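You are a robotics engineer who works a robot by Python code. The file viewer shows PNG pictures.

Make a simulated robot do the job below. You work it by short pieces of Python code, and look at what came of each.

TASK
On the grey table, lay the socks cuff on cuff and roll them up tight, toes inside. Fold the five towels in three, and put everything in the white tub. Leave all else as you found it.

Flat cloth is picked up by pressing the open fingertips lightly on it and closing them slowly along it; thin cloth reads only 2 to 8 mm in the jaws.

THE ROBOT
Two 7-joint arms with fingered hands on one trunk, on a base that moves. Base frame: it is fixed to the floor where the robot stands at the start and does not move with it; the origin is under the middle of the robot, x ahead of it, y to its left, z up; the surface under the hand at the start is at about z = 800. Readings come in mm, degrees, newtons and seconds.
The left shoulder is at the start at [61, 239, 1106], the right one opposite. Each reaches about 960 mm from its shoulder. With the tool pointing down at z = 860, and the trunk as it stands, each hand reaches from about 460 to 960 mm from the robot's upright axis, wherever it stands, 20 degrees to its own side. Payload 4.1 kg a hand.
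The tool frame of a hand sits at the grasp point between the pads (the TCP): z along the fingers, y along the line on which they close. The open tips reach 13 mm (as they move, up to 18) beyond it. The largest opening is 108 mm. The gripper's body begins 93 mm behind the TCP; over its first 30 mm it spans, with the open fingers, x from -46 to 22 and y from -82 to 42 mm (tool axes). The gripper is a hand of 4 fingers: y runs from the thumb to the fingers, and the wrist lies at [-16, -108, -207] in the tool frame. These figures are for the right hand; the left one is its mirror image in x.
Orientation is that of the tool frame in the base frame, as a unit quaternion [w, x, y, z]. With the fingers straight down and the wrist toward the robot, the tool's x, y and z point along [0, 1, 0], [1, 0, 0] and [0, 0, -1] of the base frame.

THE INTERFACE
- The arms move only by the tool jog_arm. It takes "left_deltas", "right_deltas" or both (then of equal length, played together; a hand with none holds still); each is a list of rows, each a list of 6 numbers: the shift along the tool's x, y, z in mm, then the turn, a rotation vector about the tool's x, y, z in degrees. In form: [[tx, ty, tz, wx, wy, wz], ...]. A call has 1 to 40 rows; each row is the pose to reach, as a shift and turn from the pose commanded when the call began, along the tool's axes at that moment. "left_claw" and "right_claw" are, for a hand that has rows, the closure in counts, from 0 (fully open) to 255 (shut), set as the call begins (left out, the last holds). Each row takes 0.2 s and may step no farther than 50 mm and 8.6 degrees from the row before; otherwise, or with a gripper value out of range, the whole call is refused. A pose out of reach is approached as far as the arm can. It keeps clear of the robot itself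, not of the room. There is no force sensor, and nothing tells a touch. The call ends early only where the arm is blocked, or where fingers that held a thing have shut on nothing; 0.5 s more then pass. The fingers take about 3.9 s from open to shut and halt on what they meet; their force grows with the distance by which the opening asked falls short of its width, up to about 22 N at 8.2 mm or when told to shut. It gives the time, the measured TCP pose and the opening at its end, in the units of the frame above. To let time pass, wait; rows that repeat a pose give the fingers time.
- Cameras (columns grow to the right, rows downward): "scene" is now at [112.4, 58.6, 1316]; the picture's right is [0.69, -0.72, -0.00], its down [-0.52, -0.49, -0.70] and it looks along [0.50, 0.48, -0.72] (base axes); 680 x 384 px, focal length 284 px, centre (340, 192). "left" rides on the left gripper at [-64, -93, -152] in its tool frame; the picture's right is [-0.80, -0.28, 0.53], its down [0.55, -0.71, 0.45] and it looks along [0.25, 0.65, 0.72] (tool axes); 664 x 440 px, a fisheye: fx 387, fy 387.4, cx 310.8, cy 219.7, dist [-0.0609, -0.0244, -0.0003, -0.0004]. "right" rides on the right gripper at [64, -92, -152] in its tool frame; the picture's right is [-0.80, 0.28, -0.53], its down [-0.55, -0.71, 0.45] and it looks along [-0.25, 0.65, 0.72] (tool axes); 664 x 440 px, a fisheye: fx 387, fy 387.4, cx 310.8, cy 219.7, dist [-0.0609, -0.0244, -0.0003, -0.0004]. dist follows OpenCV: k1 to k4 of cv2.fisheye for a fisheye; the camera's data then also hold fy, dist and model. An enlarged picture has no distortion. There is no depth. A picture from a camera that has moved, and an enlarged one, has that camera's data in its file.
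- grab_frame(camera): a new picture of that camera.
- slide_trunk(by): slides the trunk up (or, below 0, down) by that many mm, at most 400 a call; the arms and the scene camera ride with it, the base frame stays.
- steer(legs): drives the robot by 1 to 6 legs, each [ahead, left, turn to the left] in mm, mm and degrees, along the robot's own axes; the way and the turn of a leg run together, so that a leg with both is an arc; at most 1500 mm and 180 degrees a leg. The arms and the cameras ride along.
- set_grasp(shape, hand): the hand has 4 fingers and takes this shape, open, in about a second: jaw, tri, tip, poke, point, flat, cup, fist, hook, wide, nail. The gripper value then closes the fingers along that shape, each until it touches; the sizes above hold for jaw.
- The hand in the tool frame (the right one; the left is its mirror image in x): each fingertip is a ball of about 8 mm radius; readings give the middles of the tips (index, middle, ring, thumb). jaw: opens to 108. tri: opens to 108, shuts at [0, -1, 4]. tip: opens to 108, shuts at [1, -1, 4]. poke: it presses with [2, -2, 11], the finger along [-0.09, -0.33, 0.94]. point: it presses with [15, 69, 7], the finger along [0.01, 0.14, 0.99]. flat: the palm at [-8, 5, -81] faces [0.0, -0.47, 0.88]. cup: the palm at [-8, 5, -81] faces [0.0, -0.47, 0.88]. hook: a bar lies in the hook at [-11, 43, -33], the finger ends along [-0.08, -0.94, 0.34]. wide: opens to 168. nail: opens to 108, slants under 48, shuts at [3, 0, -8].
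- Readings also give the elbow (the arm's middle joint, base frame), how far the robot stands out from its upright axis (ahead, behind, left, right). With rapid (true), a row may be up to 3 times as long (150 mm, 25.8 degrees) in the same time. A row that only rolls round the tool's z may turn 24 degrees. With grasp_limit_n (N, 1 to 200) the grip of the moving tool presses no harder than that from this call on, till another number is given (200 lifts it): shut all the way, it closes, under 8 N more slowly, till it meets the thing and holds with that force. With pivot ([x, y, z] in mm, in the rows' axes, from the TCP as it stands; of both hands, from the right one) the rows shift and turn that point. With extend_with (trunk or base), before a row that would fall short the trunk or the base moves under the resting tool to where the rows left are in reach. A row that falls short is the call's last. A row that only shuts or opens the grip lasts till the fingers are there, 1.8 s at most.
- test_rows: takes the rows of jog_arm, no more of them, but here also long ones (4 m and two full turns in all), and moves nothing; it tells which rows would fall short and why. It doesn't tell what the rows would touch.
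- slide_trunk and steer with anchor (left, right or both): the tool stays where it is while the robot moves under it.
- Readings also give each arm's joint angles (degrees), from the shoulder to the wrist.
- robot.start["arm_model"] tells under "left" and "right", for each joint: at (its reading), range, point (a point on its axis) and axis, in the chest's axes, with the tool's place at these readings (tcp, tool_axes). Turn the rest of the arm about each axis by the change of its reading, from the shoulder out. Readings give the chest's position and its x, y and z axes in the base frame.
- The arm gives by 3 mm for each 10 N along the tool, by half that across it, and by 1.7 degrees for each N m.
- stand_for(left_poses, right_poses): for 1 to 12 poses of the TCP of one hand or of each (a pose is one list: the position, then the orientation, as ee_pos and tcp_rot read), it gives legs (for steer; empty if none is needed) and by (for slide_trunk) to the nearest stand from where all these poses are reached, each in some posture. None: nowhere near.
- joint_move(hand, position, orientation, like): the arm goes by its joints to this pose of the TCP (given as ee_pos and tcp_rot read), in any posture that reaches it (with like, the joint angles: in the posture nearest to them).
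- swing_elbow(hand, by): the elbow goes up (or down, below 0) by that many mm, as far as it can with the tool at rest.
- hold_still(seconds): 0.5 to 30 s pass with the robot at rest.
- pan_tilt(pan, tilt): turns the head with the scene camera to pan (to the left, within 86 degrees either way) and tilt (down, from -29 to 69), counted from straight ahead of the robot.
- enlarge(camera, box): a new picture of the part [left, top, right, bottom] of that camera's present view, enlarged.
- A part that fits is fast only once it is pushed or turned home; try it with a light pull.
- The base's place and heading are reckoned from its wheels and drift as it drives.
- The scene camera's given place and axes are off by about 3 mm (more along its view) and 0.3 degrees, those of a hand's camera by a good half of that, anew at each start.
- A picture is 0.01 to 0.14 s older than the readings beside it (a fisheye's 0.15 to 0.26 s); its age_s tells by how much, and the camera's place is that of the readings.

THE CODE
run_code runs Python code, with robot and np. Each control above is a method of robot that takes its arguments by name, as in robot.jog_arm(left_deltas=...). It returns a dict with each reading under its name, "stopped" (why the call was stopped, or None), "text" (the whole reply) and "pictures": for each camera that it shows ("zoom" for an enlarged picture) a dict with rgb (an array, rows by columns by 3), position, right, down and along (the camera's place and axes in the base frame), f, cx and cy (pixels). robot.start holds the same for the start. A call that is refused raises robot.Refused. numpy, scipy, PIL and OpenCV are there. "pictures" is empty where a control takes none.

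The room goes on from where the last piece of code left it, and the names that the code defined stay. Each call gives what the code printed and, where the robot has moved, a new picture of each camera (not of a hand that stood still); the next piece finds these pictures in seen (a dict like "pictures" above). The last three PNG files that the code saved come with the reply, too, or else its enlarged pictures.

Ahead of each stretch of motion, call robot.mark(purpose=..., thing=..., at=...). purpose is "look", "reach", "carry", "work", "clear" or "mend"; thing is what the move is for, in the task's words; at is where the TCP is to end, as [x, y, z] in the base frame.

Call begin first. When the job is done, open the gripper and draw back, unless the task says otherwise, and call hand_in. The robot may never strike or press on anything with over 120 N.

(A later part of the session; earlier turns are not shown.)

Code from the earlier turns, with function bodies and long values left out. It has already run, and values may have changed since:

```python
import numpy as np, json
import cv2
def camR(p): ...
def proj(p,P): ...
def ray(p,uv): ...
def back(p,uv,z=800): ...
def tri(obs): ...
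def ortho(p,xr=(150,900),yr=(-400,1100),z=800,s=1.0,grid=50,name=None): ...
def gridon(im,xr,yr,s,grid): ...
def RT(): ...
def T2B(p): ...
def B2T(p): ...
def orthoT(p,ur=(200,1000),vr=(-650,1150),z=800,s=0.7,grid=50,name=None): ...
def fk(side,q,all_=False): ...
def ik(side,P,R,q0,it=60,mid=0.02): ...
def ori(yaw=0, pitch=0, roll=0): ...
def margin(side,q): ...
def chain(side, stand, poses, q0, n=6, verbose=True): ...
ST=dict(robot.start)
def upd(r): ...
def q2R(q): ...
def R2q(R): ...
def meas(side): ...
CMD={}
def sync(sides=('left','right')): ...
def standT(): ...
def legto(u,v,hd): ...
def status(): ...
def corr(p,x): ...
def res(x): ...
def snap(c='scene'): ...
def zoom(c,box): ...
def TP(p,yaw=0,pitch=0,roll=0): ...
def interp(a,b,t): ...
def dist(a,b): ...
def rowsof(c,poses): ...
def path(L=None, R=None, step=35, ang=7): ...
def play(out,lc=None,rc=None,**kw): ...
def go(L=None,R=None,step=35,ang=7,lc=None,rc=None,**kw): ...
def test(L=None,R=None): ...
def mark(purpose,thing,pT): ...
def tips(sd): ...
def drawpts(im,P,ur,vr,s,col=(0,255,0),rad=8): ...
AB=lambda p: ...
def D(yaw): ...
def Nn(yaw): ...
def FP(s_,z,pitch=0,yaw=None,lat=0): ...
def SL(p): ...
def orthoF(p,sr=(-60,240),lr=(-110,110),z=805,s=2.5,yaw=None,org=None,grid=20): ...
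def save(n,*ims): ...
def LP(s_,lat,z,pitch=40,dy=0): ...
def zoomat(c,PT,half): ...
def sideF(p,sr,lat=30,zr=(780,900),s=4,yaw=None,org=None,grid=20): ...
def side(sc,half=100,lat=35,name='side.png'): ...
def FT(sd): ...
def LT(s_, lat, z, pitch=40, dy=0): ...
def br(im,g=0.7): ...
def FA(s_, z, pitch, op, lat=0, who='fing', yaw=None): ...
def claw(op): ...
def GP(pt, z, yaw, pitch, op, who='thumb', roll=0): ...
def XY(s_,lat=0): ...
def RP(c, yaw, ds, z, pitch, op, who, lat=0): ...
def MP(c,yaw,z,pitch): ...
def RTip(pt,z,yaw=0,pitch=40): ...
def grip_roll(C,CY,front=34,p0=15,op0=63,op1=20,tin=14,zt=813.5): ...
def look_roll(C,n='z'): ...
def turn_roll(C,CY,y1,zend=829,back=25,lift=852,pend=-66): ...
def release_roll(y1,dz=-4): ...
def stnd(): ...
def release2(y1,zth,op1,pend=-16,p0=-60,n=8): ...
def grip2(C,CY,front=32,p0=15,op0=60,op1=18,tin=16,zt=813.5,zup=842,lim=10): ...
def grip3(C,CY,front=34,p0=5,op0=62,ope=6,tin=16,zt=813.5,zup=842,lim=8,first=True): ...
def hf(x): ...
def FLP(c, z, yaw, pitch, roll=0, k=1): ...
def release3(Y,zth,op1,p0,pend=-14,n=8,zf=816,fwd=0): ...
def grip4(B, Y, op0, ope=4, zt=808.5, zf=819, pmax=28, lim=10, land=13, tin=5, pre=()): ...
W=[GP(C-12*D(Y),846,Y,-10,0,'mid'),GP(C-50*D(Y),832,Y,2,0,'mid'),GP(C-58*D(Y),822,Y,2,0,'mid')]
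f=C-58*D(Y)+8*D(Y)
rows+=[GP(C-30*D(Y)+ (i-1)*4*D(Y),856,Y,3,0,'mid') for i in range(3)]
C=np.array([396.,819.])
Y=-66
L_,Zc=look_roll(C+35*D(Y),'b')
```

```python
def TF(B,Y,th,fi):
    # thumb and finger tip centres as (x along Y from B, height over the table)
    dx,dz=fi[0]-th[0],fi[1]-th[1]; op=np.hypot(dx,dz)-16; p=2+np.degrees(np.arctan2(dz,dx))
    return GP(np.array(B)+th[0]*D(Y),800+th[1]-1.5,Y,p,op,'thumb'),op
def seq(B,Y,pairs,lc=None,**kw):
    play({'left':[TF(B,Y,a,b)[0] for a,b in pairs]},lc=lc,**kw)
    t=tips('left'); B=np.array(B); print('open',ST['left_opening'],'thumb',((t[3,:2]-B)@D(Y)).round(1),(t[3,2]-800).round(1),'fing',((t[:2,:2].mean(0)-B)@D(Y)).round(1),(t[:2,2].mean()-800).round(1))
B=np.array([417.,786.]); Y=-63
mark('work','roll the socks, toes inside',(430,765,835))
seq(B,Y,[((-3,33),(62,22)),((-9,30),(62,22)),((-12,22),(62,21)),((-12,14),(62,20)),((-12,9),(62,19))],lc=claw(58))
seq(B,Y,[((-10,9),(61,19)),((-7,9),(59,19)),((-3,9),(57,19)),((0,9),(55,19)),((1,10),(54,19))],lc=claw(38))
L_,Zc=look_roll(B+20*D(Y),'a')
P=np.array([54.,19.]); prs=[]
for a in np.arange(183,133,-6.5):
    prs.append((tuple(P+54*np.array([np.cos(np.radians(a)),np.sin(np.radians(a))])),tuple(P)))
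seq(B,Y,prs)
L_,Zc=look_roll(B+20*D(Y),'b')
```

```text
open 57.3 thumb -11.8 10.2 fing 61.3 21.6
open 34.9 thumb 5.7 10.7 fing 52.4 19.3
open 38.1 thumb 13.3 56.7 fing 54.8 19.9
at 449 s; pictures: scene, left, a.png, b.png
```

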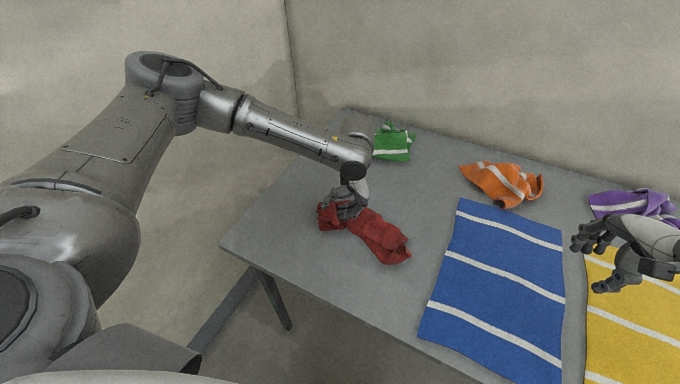

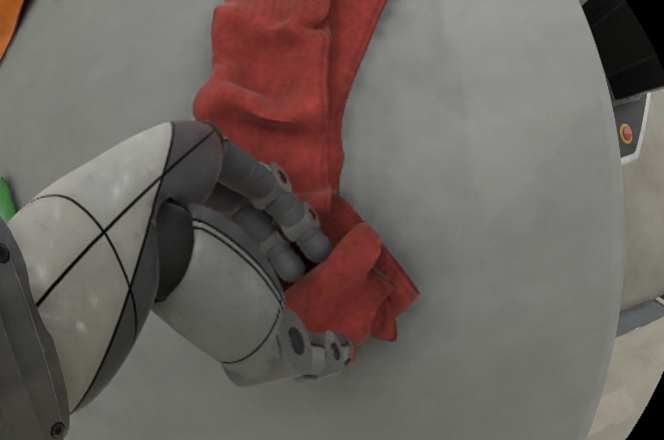

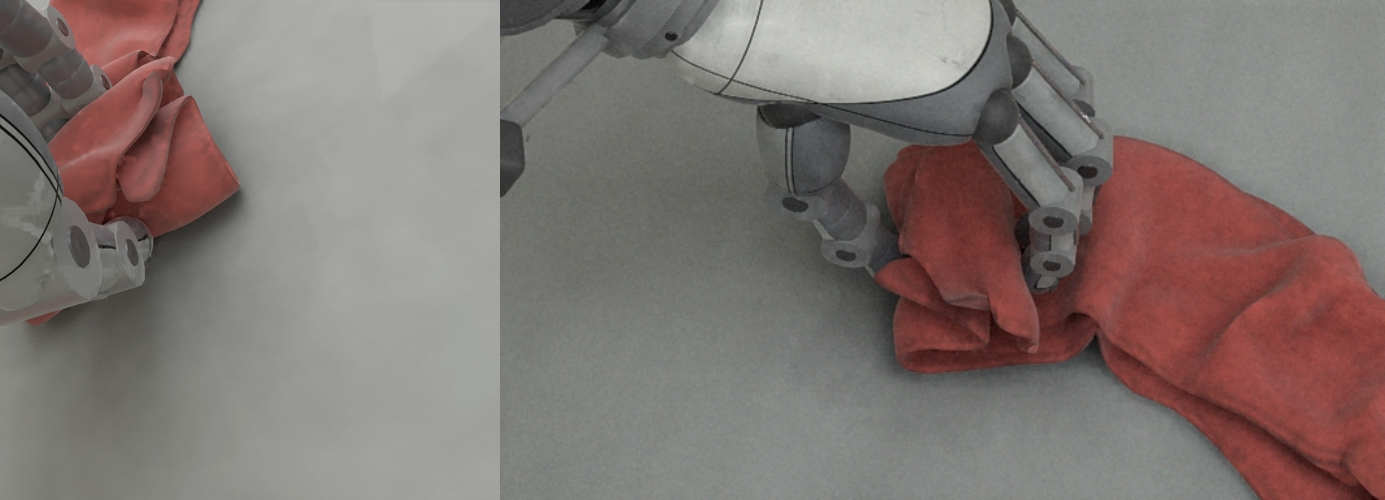

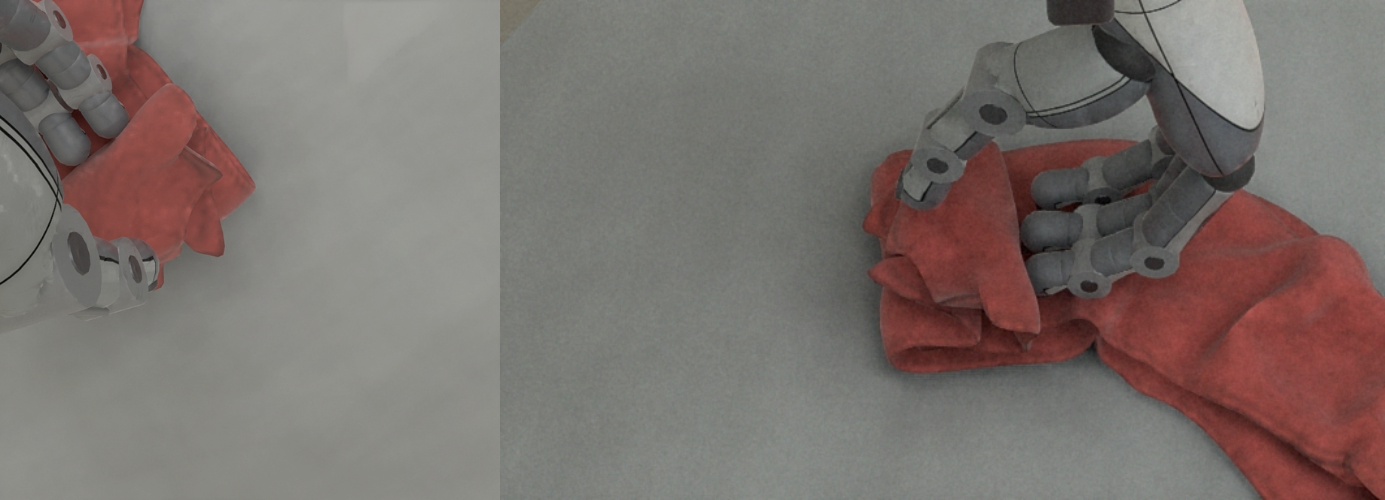

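```python
def lin(a,b,n): 
    a=np.array(a,float); b=np.array(b,float)
    return [ (tuple((a+(b-a)*(i+1)/n)[0]),tuple((a+(b-a)*(i+1)/n)[1])) for i in range(n)]
def hop(B,Y,pairs,lc=None,step=14,ang=6.8,**kw):
    go(L=[TF(B,Y,a,b)[0] for a,b in pairs],step=step,ang=ang,lc=lc,**kw)
    t=tips('left'); B=np.array(B); print('open',ST['left_opening'],'thumb',((t[3,:2]-B)@D(Y)).round(1),(t[3,2]-800).round(1),'fing',((t[:2,:2].mean(0)-B)@D(Y)).round(1),(t[:2,2].mean()-800).round(1))
B=np.array([418.,785.]); Y=-62
mark('work','roll the socks, toes inside',(420,780,815))
hop(B,Y,[((14,66),(56,44)),((-14,42),(25,50))],lc=claw(24))
L_,Zc=look_roll(B+20*D(Y),'a')
save('c.png',br(orthoT(Zc,(340,490),(680,860),810,5.0,20),.7))
```

```text
open 23.4 thumb -14.6 41.3 fing 24.5 50.3
at 451 s; pictures: scene, left, a.png, c.png
```

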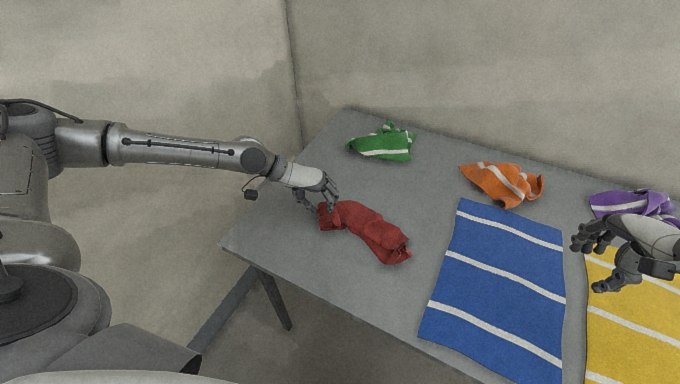

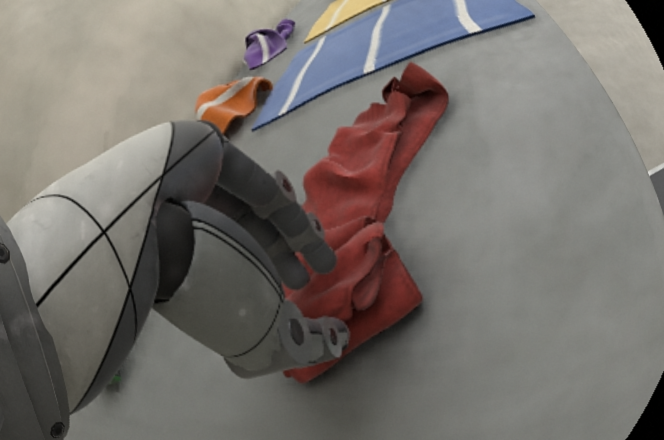

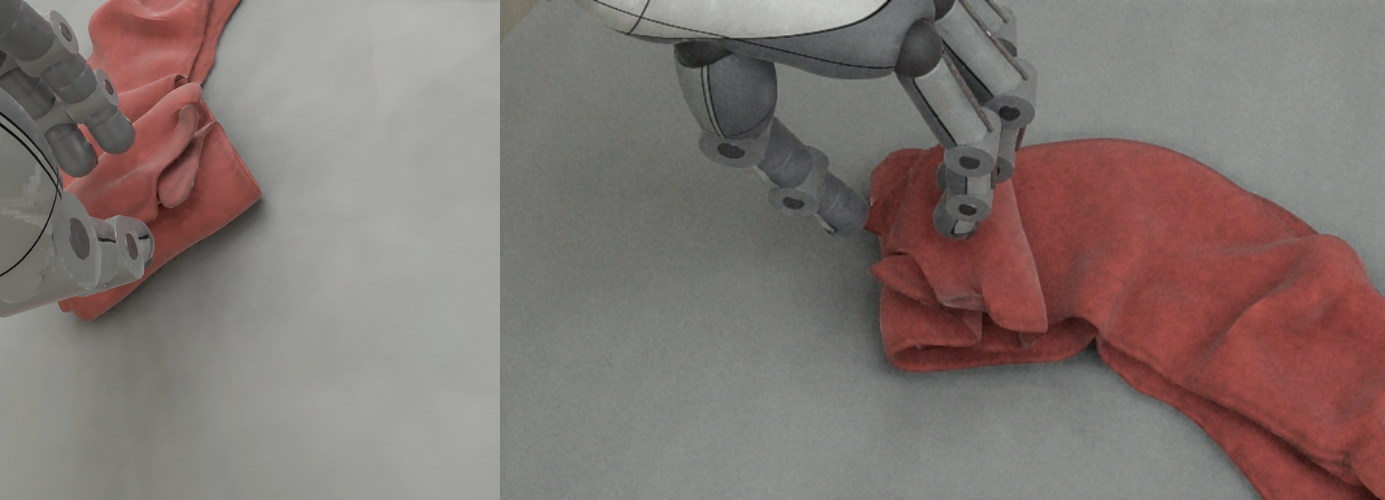

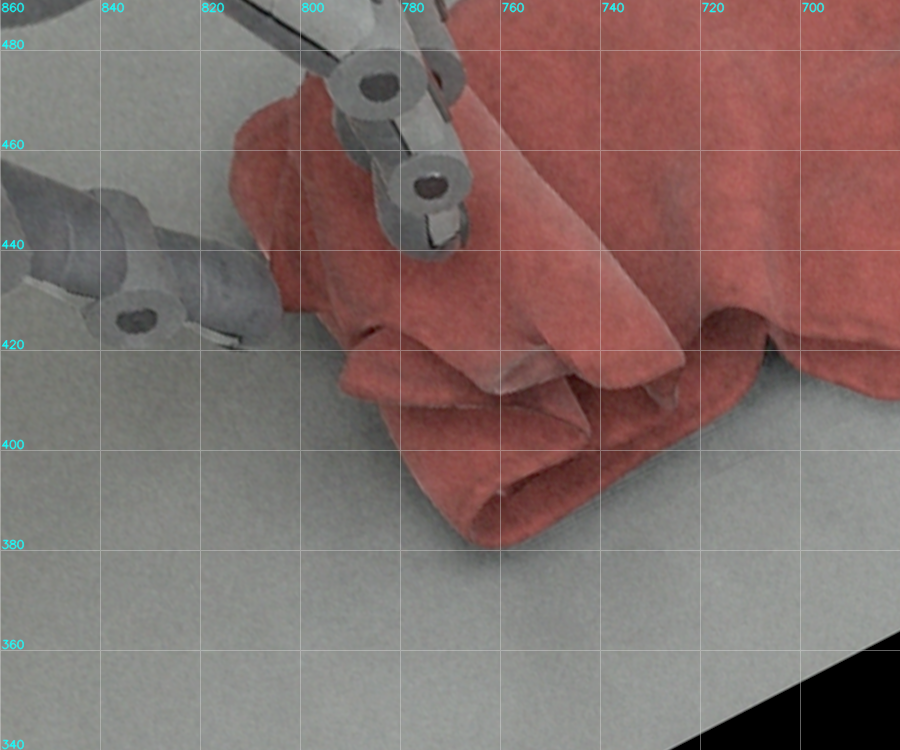

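```python
hop(B,Y,[((-14,9),(25,16))],step=11)
seq(B,Y,[((-11,9),(23,15.5)),((-8,9),(20,15)),((-5,9),(17,14.5)),((-3,9),(15,14))]+[((-2,9),(14,13.5))]*3,lc=255,grasp_limit_n=9)
L_,Zc=look_roll(B+20*D(Y),'a')
C=B+6*D(Y)
go(L=[GP(C-2*D(Y),826,Y,10,0,'mid'),GP(C+4*D(Y),848,Y-6,-14,0,'mid')],step=9,ang=6.5)
print(ST['left_opening'],tips('left'))
L_,Zc=look_roll(B+20*D(Y),'b')
```

```text
open 23.7 thumb -13.6 11.2 fing 24.8 18.8
open 0.0 thumb 2.8 12.6 fing 19.0 17.2
0.0 [[416.9 763.3 845.5]
 [433.9 770.3 846.4]
 [448.9 782.2 851.4]
 [418.5 780.9 850.8]]
at 456 s; pictures: scene, left, a.png, b.png
```

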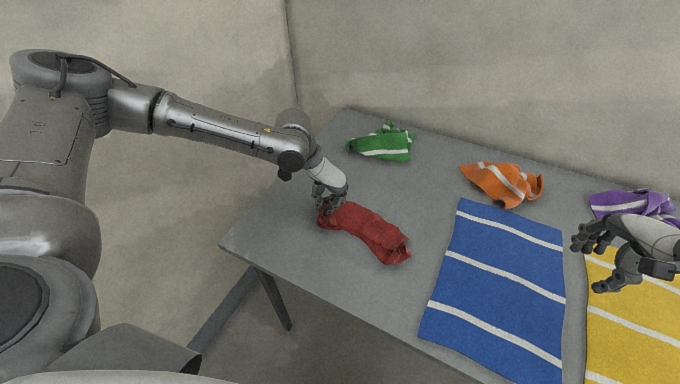

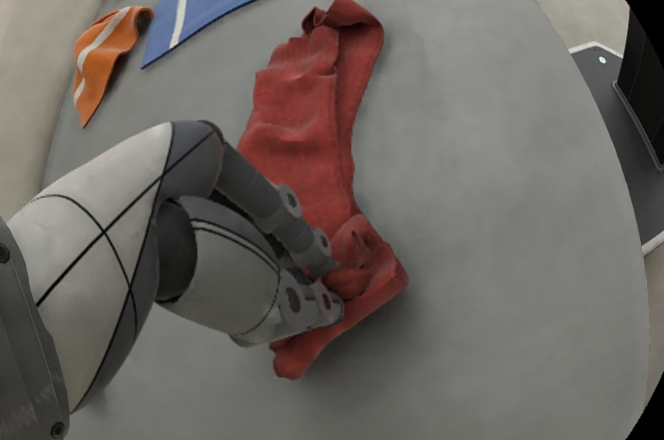

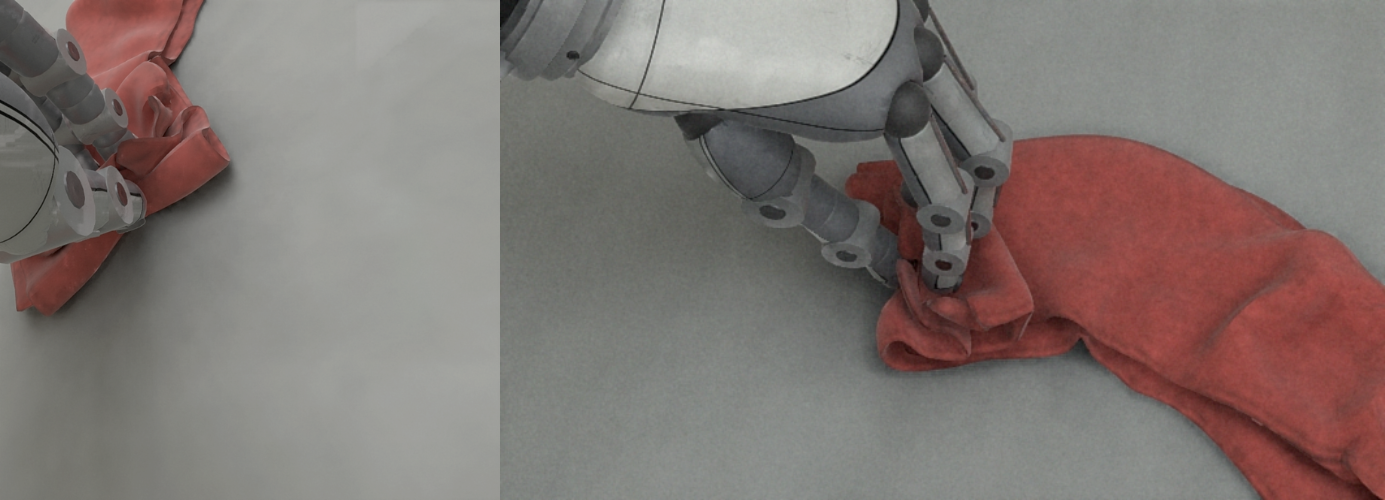

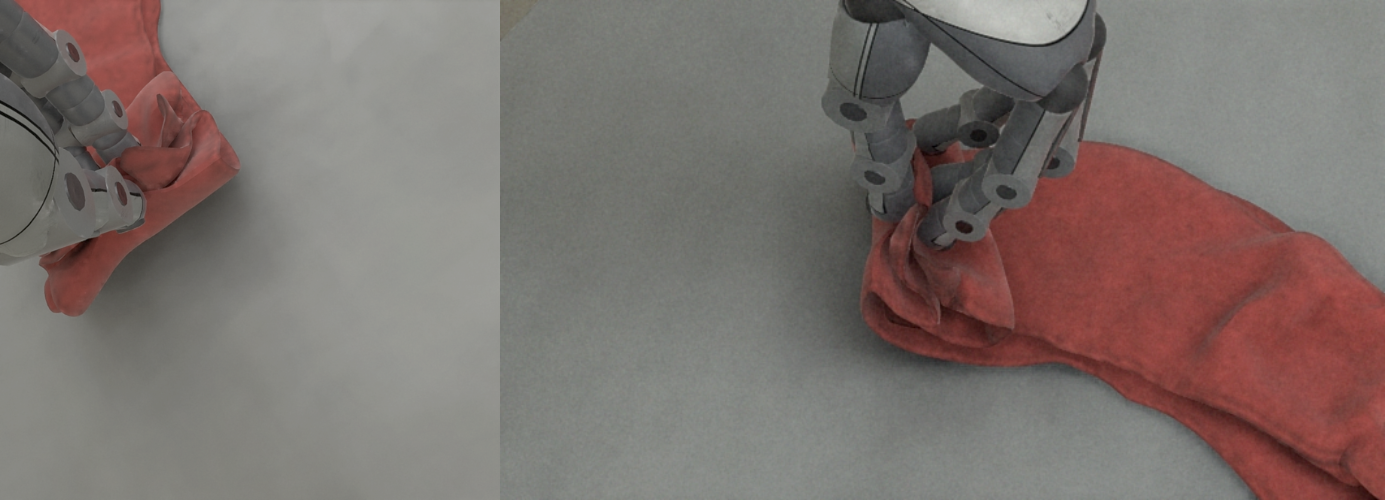

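```python
Yd=-70
W=[GP(B+22*D(-64),862,-72,-35,0,'mid'),GP(B+46*D(-66),850,-75,-52,0,'mid'),GP(B+60*D(-68),833,-77,-58,0,'mid')]
go(L=W,step=9,ang=6.5)
print(ST['left_opening'],tips('left'))
L_,Zc=look_roll(B+45*D(-68),'a')
```

```text
0.0 [[432.2 722.3 825. ]
 [450.3 725.9 825.6]
 [468.1 730.5 832.9]
 [438.4 731.6 839.7]]
at 460 s; pictures: scene, left, a.png
```

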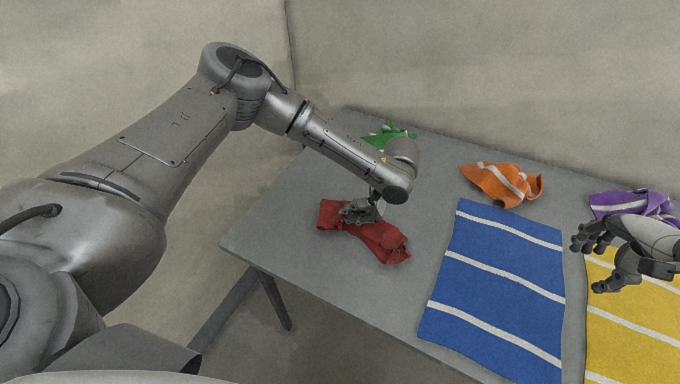

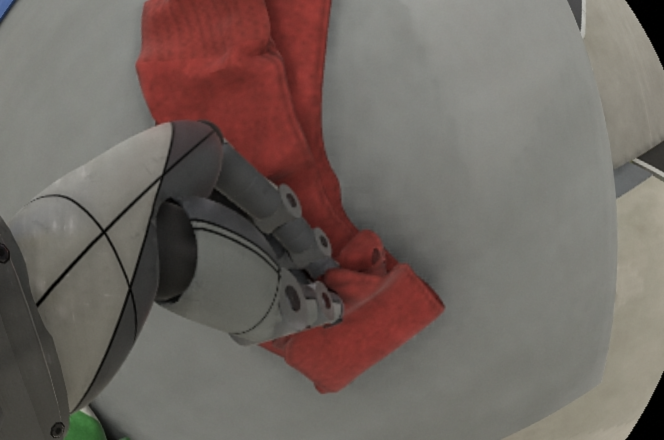

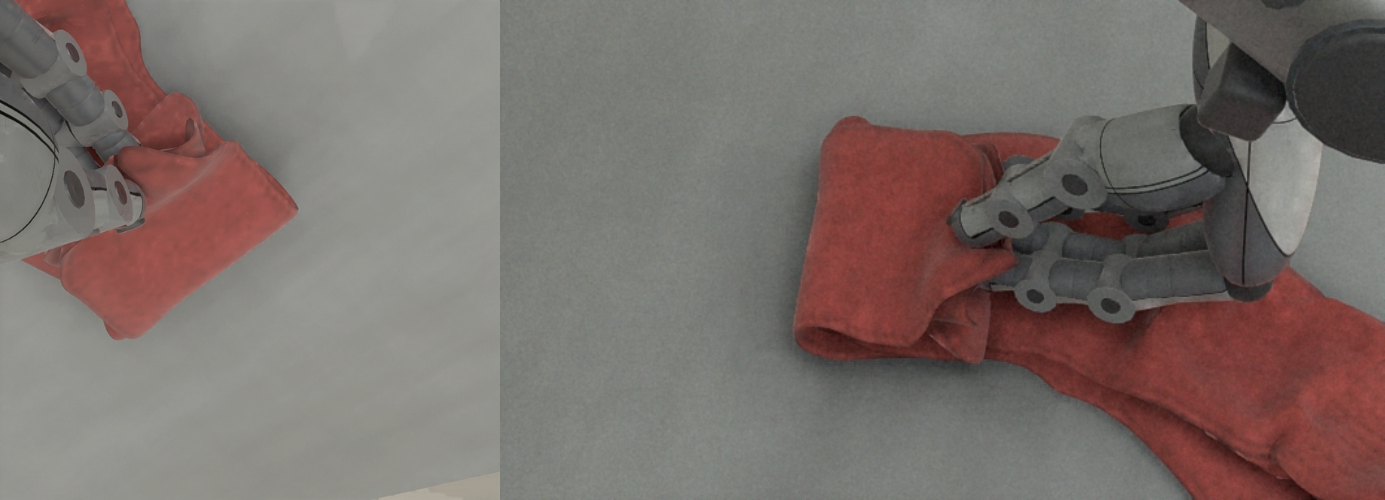

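```python
mark('work','roll the socks, toes inside',(425,768,832))
W=[GP(B+40*D(-68),852,-75,-56,0,'mid'),GP(B+2*D(-66),862,-72,-54,0,'mid'),GP(B+12*D(-66),846,-72,-56,0,'mid'),GP(B+20*D(-66),833,-72,-58,0,'mid')]
go(L=W,step=11,ang=6.5)
print(ST['left_opening'],tips('left'))
L_,Zc=look_roll(B+15*D(-68),'a')
Z=zoomat('scene',(430,700,820),220)
save('b.png',orthoT(Z,(280,600),(440,940),808,2.0,50))
```

```text
0.0 [[418.6 758.7 825. ]
 [436.2 763.9 825.6]
 [453.6 770.1 832.8]
 [423.9 768.6 839.7]]
at 462 s; pictures: scene, left, a.png, b.png
```

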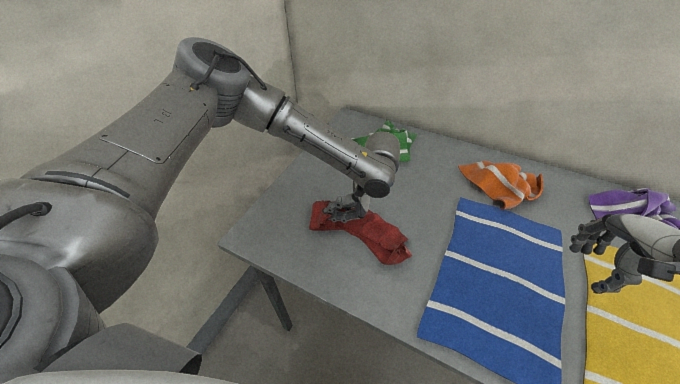

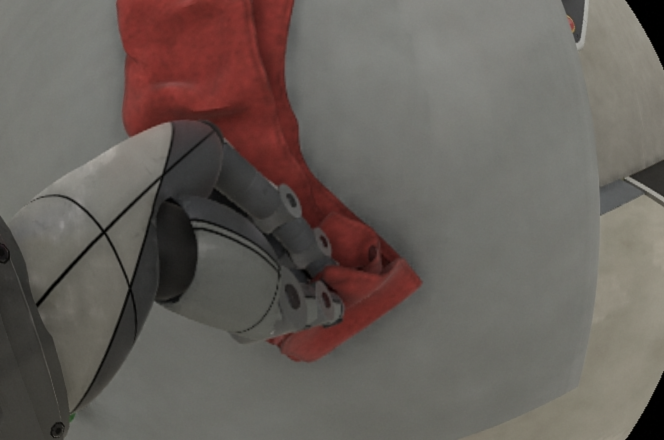

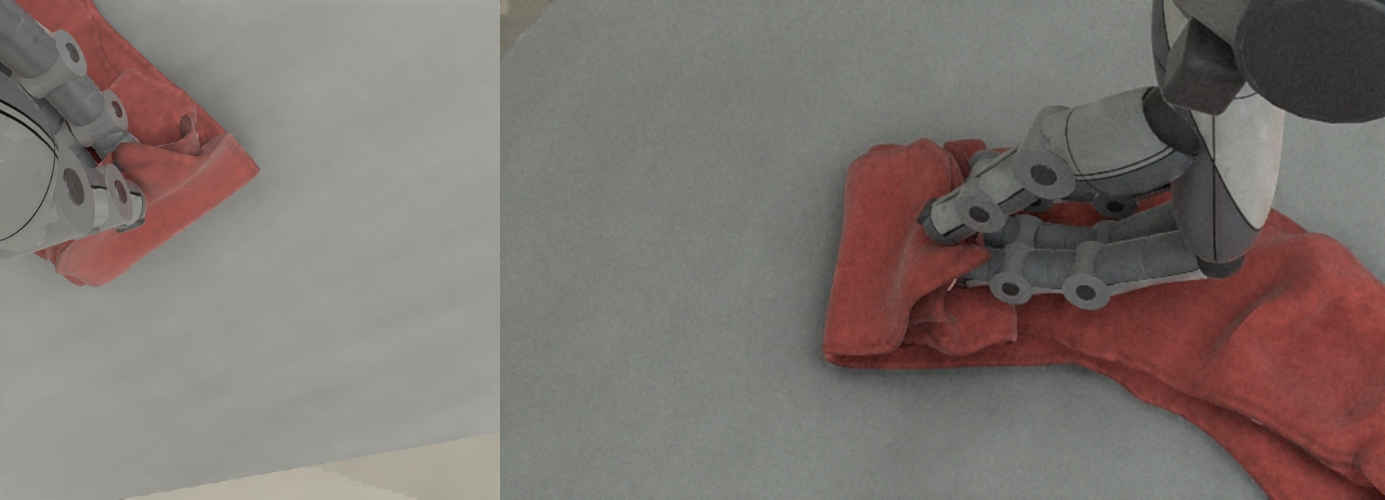

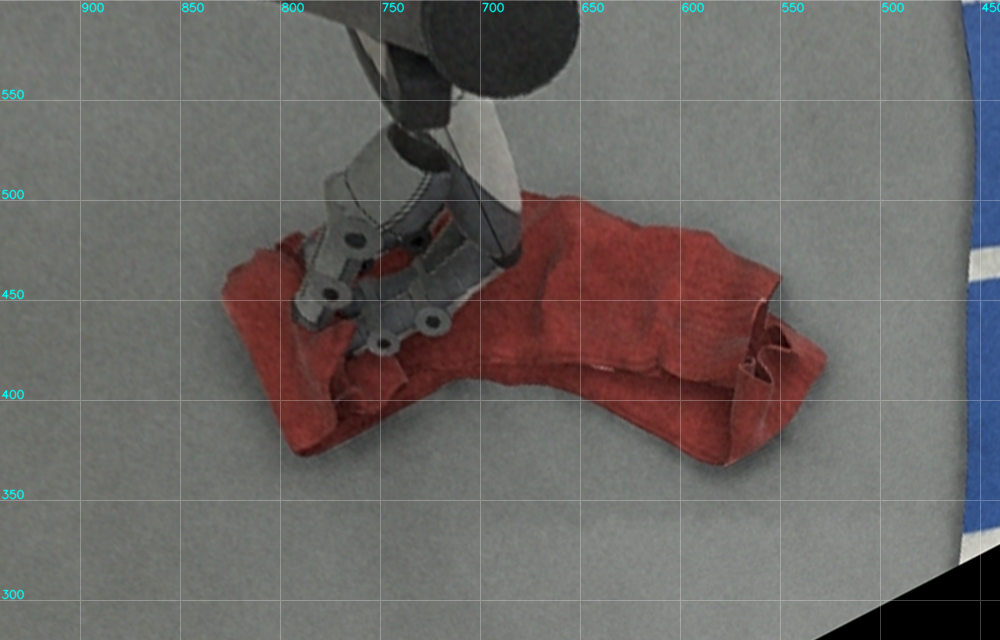

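```python
def twR(side,phi,th):
    # hands face each other along y; phi=0: tool y forward; phi=90: wrist up (tool y down); th: tilt of the fingers below the horizontal
    s=1 if side=='left' else -1
    z=np.array([0,-s*np.cos(np.radians(th)),-np.sin(np.radians(th))]); f=np.array([1.,0,0]); dn=np.array([0,s*np.sin(np.radians(th)),-np.cos(np.radians(th))])
    y=np.cos(np.radians(phi))*f+np.sin(np.radians(phi))*dn
    return np.column_stack([np.cross(y,z),y,z])
def sweep(side,P,th,q0,step=10):
    q=np.array(q0,float)
    for k in range(1,9): q,ep,er,pts=ik(side,np.array(P,float),twR(side,0,90-(90-th)*k/8),q)
    if ep>2 or er>1: return None
    res={0:q.copy()}; out=[]
    for sg in (1,-1):
        qq=q.copy(); ph=0
        while abs(ph)<420:
            q2,ep,er,pts=ik(side,np.array(P,float),twR(side,ph+sg*step,th),qq)
            if ep>2 or er>1 or np.abs(q2-qq).max()>35: break
            ph+=sg*step; qq=q2; res[ph]=q2.copy()
        out.append(ph)
    return out,res
qL=[60,70,-65,125,60,-60,55]; qLf=[60,70,-65,125,-120,60,-125]
for th in (10,25):
  for x in (400,480,560):
    for z in (-200,-320):
        a=sweep('left',(x,35,z),th,qL); b=sweep('left',(x,35,z),th,qLf)
        print(th,x,z,a and a[0],a and a[1][0].round(),'| flipped',b and b[0],b and b[1][0].round())
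```

```text
10 400 -200 None None | flipped [360, -10] [ -10.    9.   -1.  132. -113.   60. -141.]
10 400 -320 [30, -210] [-21. -20.   2. 137.  58. -80.  20.] | flipped [410, -110] [   8.   54.  -44.  125. -161.    6.  -73.]
10 480 -200 [0, -230] [  2. -20.   5. 141.  47. -89.  42.] | flipped [400, -130] [  26.   59.  -40.  127. -144.   15.  -70.]
10 480 -320 [170, -420] [  6.  42. -48. 119.   6.  -8. 109.] | flipped [420, -120] [  21.   53.  -49.  114. -159.    3.  -67.]
10 560 -200 [160, -420] [ 21.  45. -42. 125.  26. -22. 106.] | flipped [420, -140] [  37.   58.  -51.  110. -117.    5.  -94.]
10 560 -320 [180, -340] [ 16.  41. -50. 110.  17.  -6. 105.] | flipped [420, -130] [  37.   53.  -64.   98. -131.   -9.  -87.]
25 400 -200 None None | flipped [0, -30] [  -1.   17.   -2.  140. -125.   70. -127.]
25 400 -320 None None | flipped [390, -120] [  15.   57.  -46.  133. -161.   26.  -74.]
25 480 -200 None None | flipped [380, -140] [  35.   62.  -43.  131. -139.   32.  -75.]
25 480 -320 [100, -420] [ 17.  51. -60. 124. -10. -22. 127.] | flipped [420, -130] [  28.   57.  -52.  121. -156.   20.  -72.]
25 560 -200 [100, -420] [ 29.  50. -46. 129.  26. -36. 106.] | flipped [420, -150] [  40.   58.  -45.  115. -123.   26.  -93.]
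25 560 -320 [110, -420] [ 22.  45. -53. 116.  15. -22. 105.] | flipped [420, -140] [  37.   54.  -57.  105. -133.   12.  -91.]
at 462 s; pictures: none, as the robot has not moved
```

```python
mark('work','roll the socks, toes inside',(416,788,829))
W=[GP(B+2*D(-66),856,-70,-58,0,'mid'),GP(B-34*D(-66),858,-68,-60,0,'mid'),GP(B-32*D(-66),838,-68,-62,0,'mid')]
go(L=W,step=11,ang=6.5)
L_,Zc=look_roll(B-10*D(-68),'a')
go(L=[GP(B-16*D(-66),831,-68,-62,0,'mid'),GP(B+0*D(-66),828,-68,-62,0,'mid')],step=8)
print(ST['left_opening'],tips('left'))
L_,Zc=look_roll(B-10*D(-68),'b')
```

```text
0.0 [[410.8 777.7 821. ]
 [427.3 785.9 823.7]
 [444.8 790.8 830.2]
 [415.7 786.9 836.3]]
at 466 s; pictures: scene, left, a.png, b.png
```

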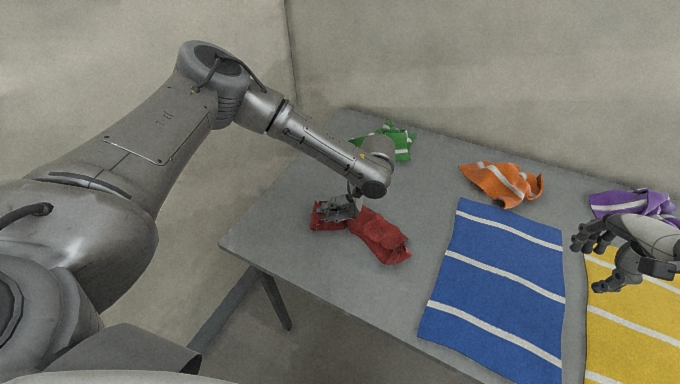

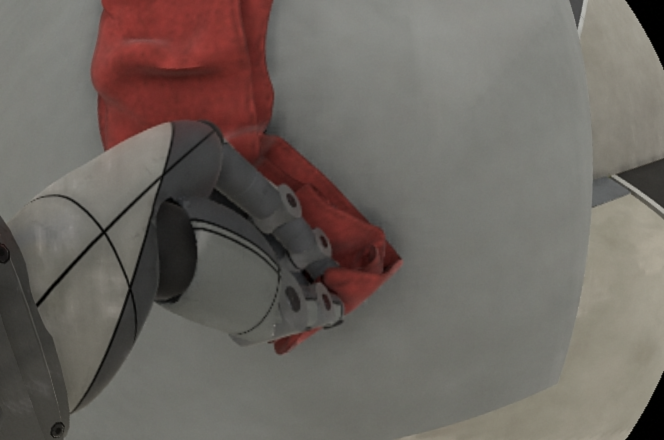

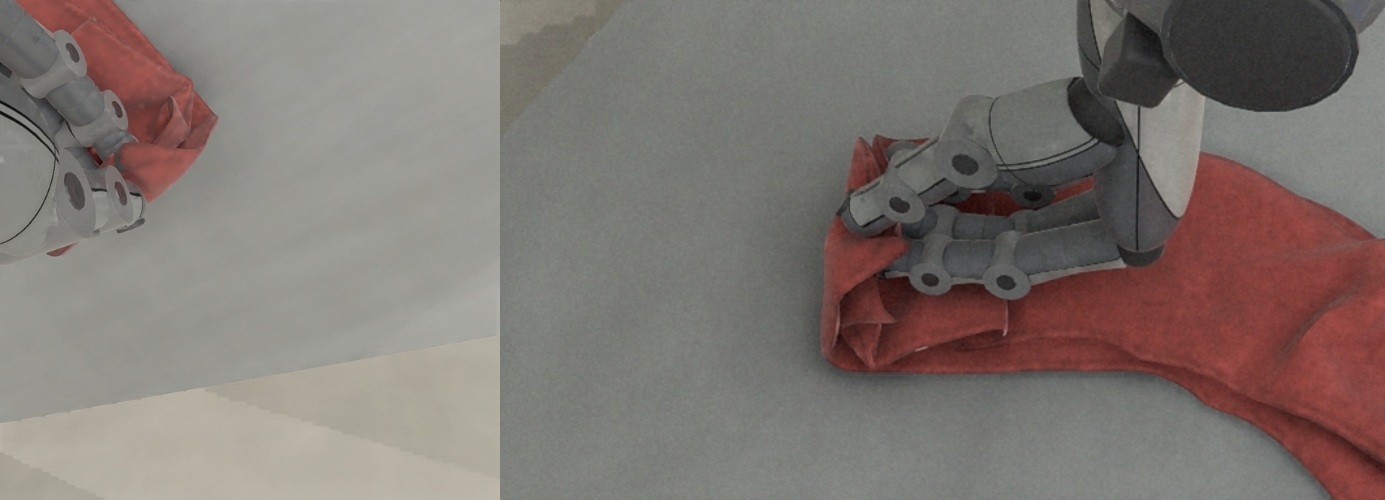

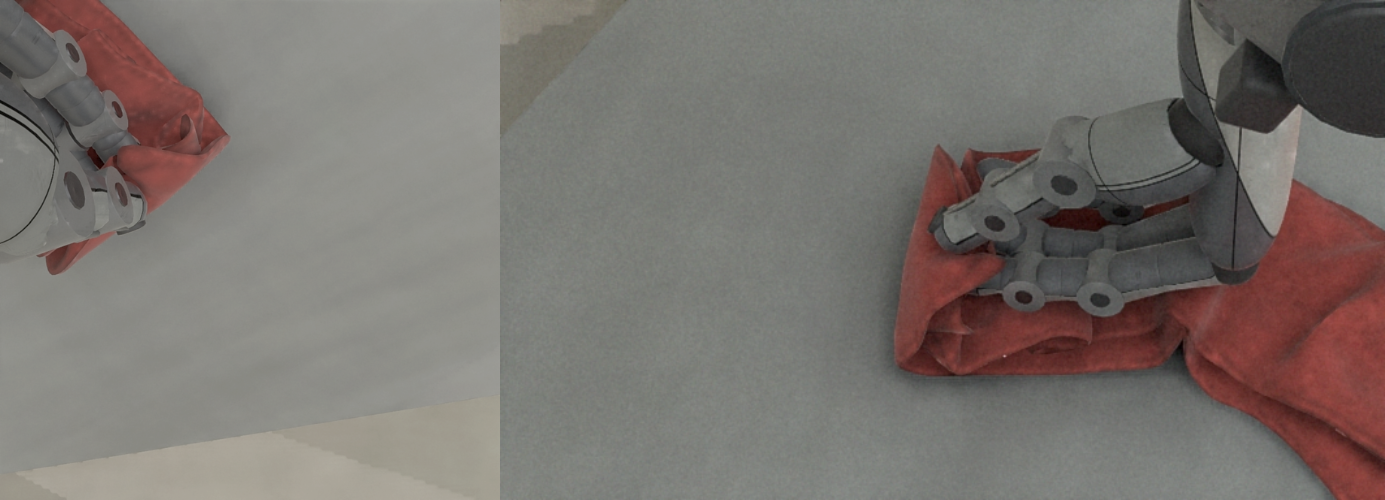

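```python
mark('mend','socks: let the pair hang straight',(420,860,1195))
W=[GP((418,780),870,-70,-45,0,'mid'),TP((435,730,960),-76,-15),TP((440,650,1080),-84,2),TP((436,620,1195),-88,2),TP((420,860,1195),-90,2)]
r=test(L=W)
if 'every row' in r['text']:
    go(L=W,step=[16,24,30,26,28],ang=6.8)
status()
Z=zoomat('scene',(420,860,980),240); save('a.png',cv2.resize(br(Z['rgb'],.7),None,fx=1.6,fy=1.6))
A=zoom('left',[250,190,520,440]); save('b.png',br(A['rgb'],.55))
Z2=zoomat('scene',(410,860,870),90); save('c.png',cv2.resize(br(Z2['rgb'],.6),None,fx=1.6,fy=1.6))
```

```text
every row is in reach
left fingertips at the last pose, as now bent (base frame): [[160.0, 929.0, 1192.0], [176.0, 937.0, 1192.0], [193.0, 947.0, 1196.0], [163.0, 948.0, 1192.0]]
t 473.1 stand [-92.9 476.1   9.4] chest z 1229.6 out [650.0, 290.0, 620.0, 680.0]
left [ 418.9  858.9 1196.1] yaw -90 pitch 2 open 0.0 cmd-err [-1.1 -1.1  1.1] q [ 83.  80. -58.  98. 138. -84. -56.] elb [ 107. 1066. 1338.]
right [ 418.3  258.4 1000.6] yaw 15 pitch 0 open 53.9 cmd-err [-1.7 -1.6  0.6] q [  59.   94.  -62.  135. -120.   57. -118.] elb [ 199.  -84. 1306.]
at 475 s; pictures: scene, left, a.png, b.png, c.png
```

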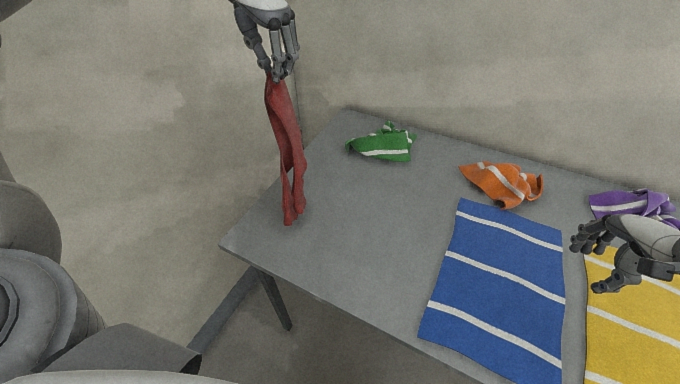

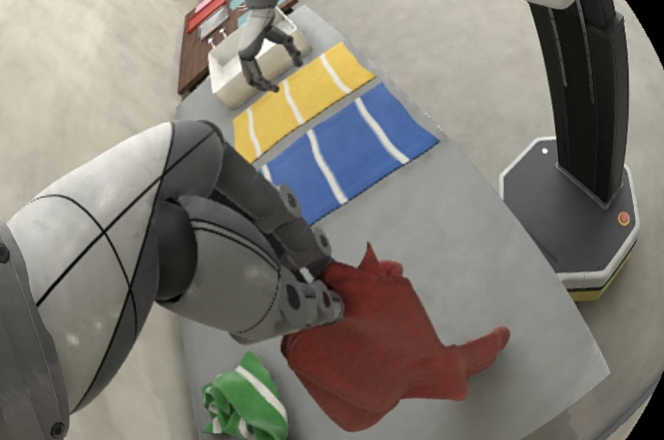

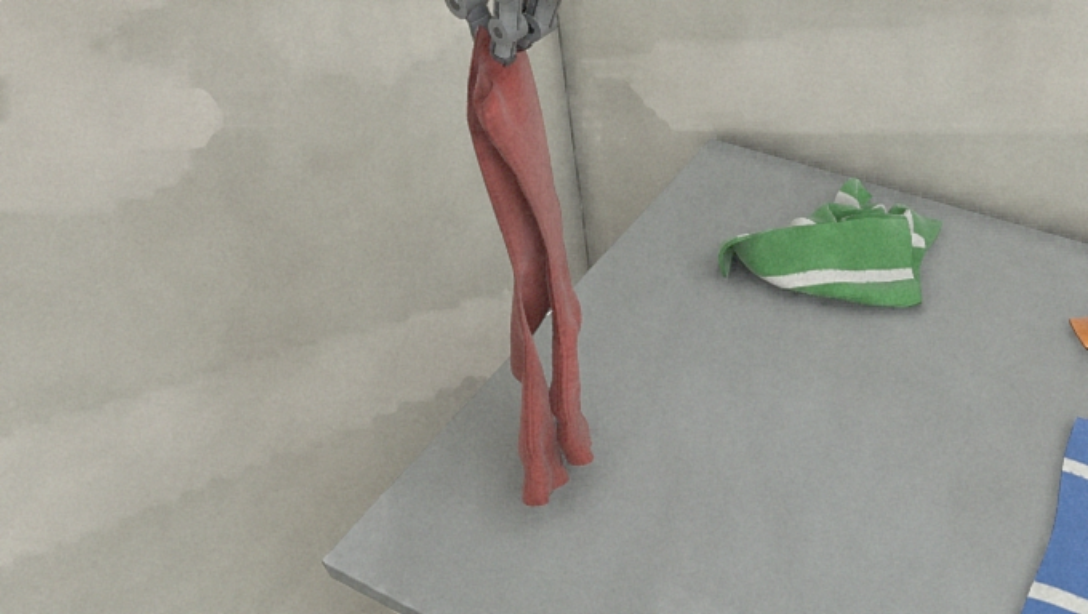

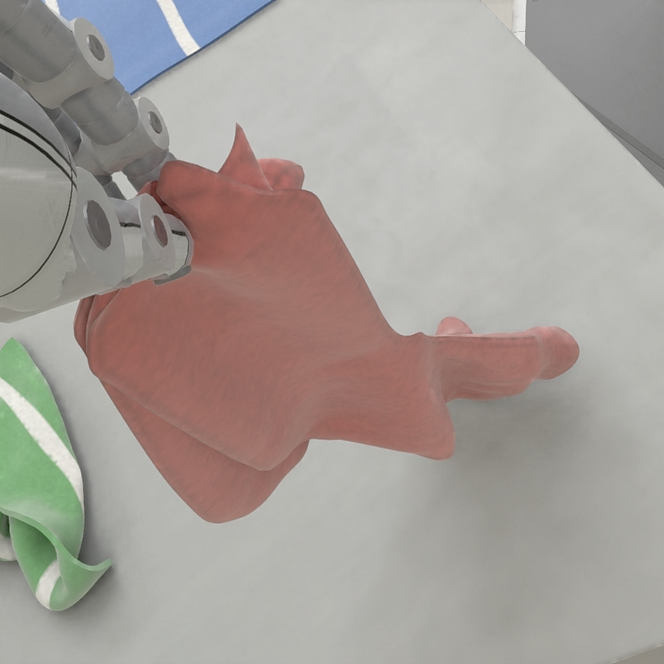

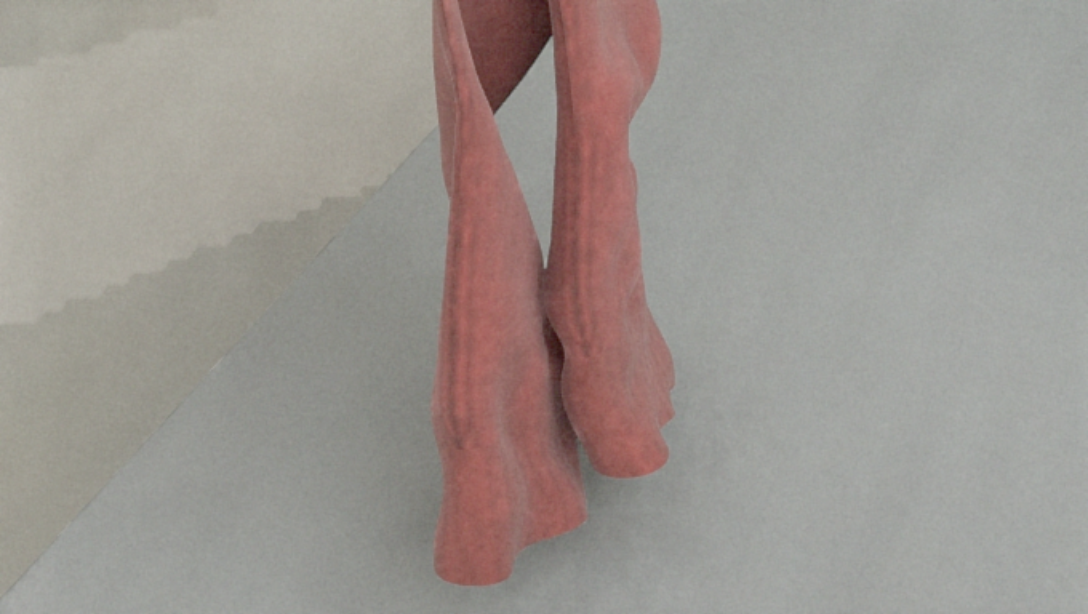

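```python
for nm,a,b in [('A near',(578,350),(470,583)),('B near',(455,320),(622,475)),('A far?',(445,398),(582,520))]:
    X,er=tri([(A,np.array(a)),(Z2,np.array(b)/1.6)]); print(nm,B2T(X),np.round(er,1))
for z in (805,830,860):
    print(z,[B2T(back(Z2,np.array(uv)/1.6,z))[:2].round() for uv in [(470,583),(582,520),(622,475),(675,410)]],[B2T(back(A,uv,z))[:2].round() for uv in [(578,350),(455,320),(445,398)]])
```

```text
A near [338.  851.  826.7] [4.2 4.2]
B near [382.5 816.6 851.9] [3.1 3.1]
A far? [410.1 845.8 789.3] [14.3 14.3]
805 [array([353., 860.]), array([387., 843.]), array([408., 842.]), array([437., 841.])] [array([334., 849.]), array([388., 801.]), array([420., 841.])]
830 [array([340., 847.]), array([373., 831.]), array([393., 829.]), array([421., 828.])] [array([335., 854.]), array([386., 808.]), array([417., 847.])]
860 [array([325., 831.]), array([356., 815.]), array([375., 814.]), array([402., 813.])] [array([336., 860.]), array([385., 817.]), array([414., 853.])]
at 475 s; pictures: none, as the robot has not moved
```

```python
mark('mend','socks: lay the pair flat',(450,770,1060))
W=[TP((420,975,1196),-96,2),TP((425,905,1168),-98,2),TP((436,835,1125),-98,2),TP((450,770,1060),-100,2)]
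r=test(L=W)
if 'every row' in r['text']:
    go(L=W,step=[26,19,20,22],ang=6.8)
status()
Z=zoomat('scene',(420,840,880),200); save('a.png',cv2.resize(br(Z['rgb'],.7),None,fx=1.6,fy=1.6))
save('c.png',orthoT(Z,(280,600),(520,1020),805,2.0,50))
```

```text
every row is in reach
left fingertips at the last pose, as now bent (base frame): [[212.0, 852.0, 1057.0], [230.0, 855.0, 1057.0], [247.0, 864.0, 1061.0], [218.0, 869.0, 1057.0]]
t 480.0 stand [-92.8 476.1   9.4] chest z 1228.7 out [690.0, 290.0, 580.0, 680.0]
left [ 449.7  769.8 1061.2] yaw -100 pitch 2 open 0.0 cmd-err [-0.3 -0.2  1.2] q [ 77.  67. -65. 102. 130. -73. -62.] elb [ 178. 1038. 1280.]
right [ 418.4  258.2 1000.6] yaw 15 pitch 0 open 53.9 cmd-err [-1.6 -1.8  0.6] q [  59.   94.  -62.  135. -119.   57. -118.] elb [ 198.  -84. 1306.]
at 480 s; pictures: scene, left, a.png, c.png
```

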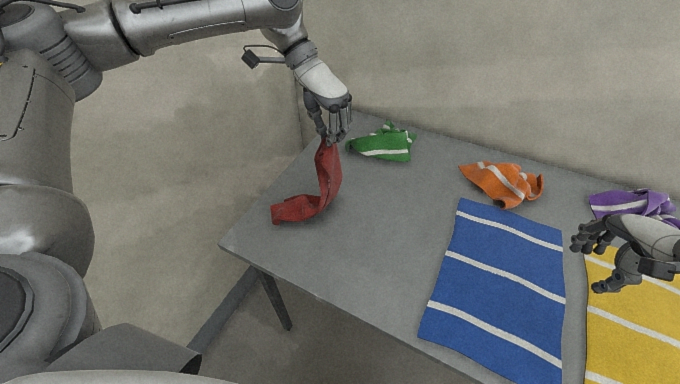

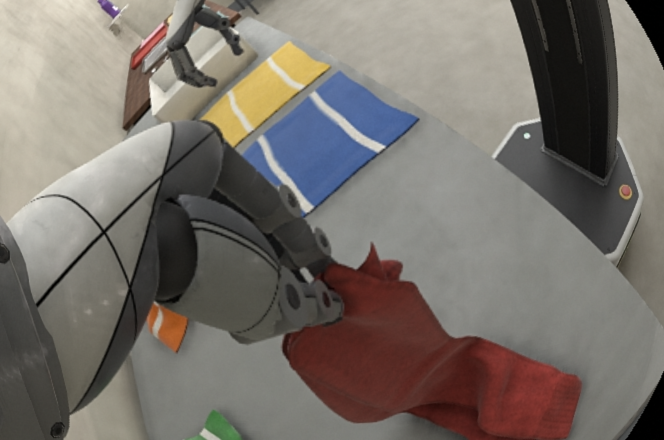

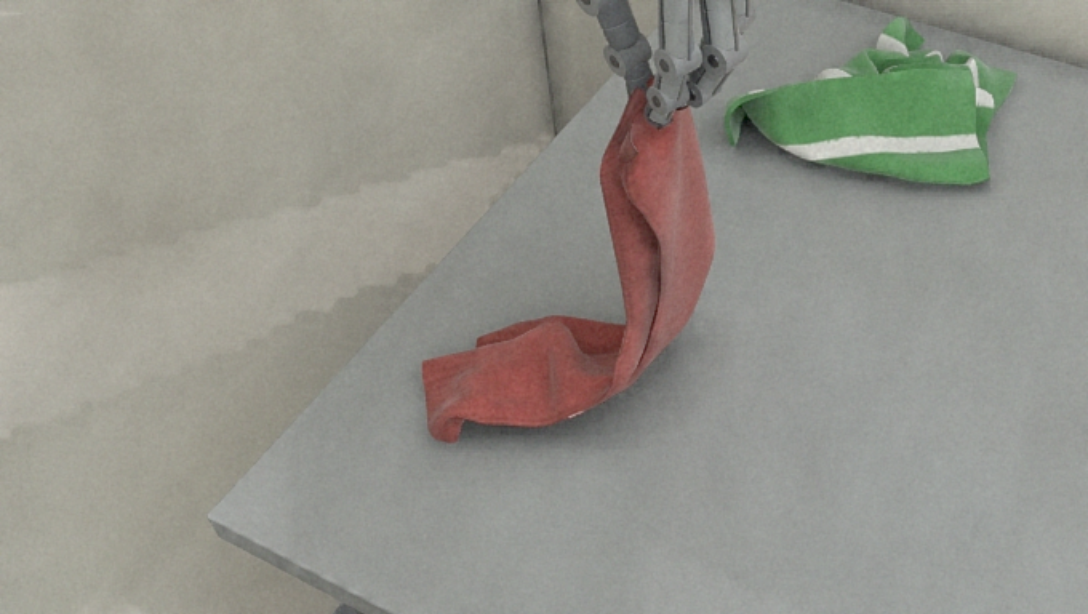

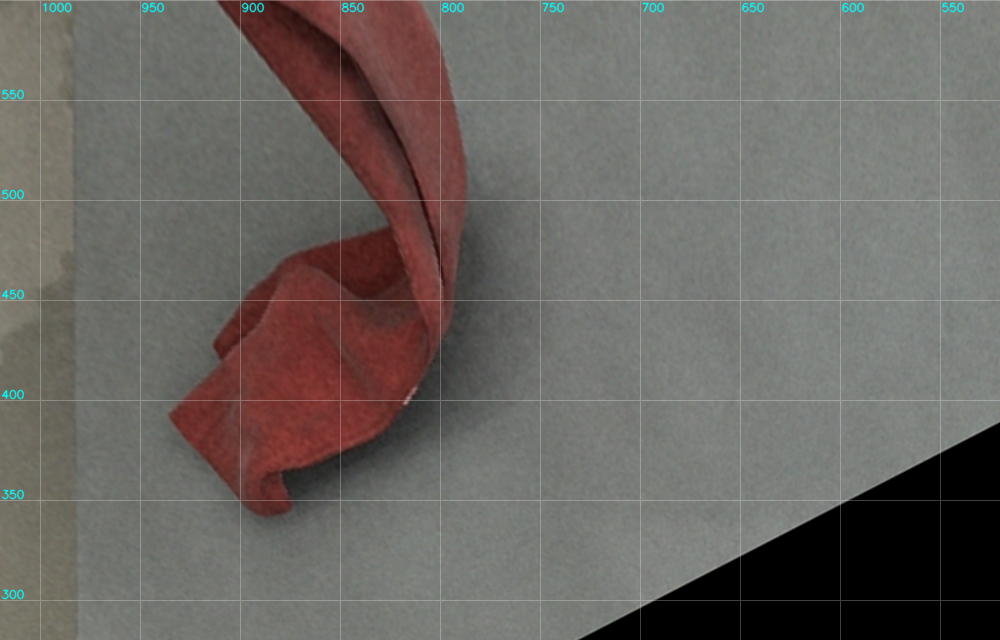

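```python
W=[TP((476,712,985),-106,2),TP((462,650,900),-112,2),TP((436,592,845),-114,2),TP((428,572,828),-114,2)]
go(L=W,step=[22,22,18,12],ang=6.8)
status()
Z=zoomat('scene',(440,740,820),220); save('a.png',cv2.resize(br(Z['rgb'],.7),None,fx=1.6,fy=1.6))
save('c.png',orthoT(Z,(280,600),(480,980),805,2.0,50))
A=zoom('left',[250,190,520,440]); save('b.png',br(A['rgb'],.55))
```

```text
t 484.8 stand [-92.9 476.1   9.4] chest z 1228.5 out [660.0, 290.0, 440.0, 680.0]
left [427.7 570.4 828.9] yaw -114 pitch 2 open 0.0 cmd-err [-0.3 -1.6  0.9] q [ 67.  38. -78.  98. 108. -57. -63.] elb [ 275.  919. 1141.]
right [ 418.4  257.6 1000.5] yaw 15 pitch 0 open 53.9 cmd-err [-1.6 -2.4  0.5] q [  59.   94.  -62.  135. -119.   57. -118.] elb [ 199.  -84. 1306.]
at 485 s; pictures: scene, left, a.png, c.png, b.png
```

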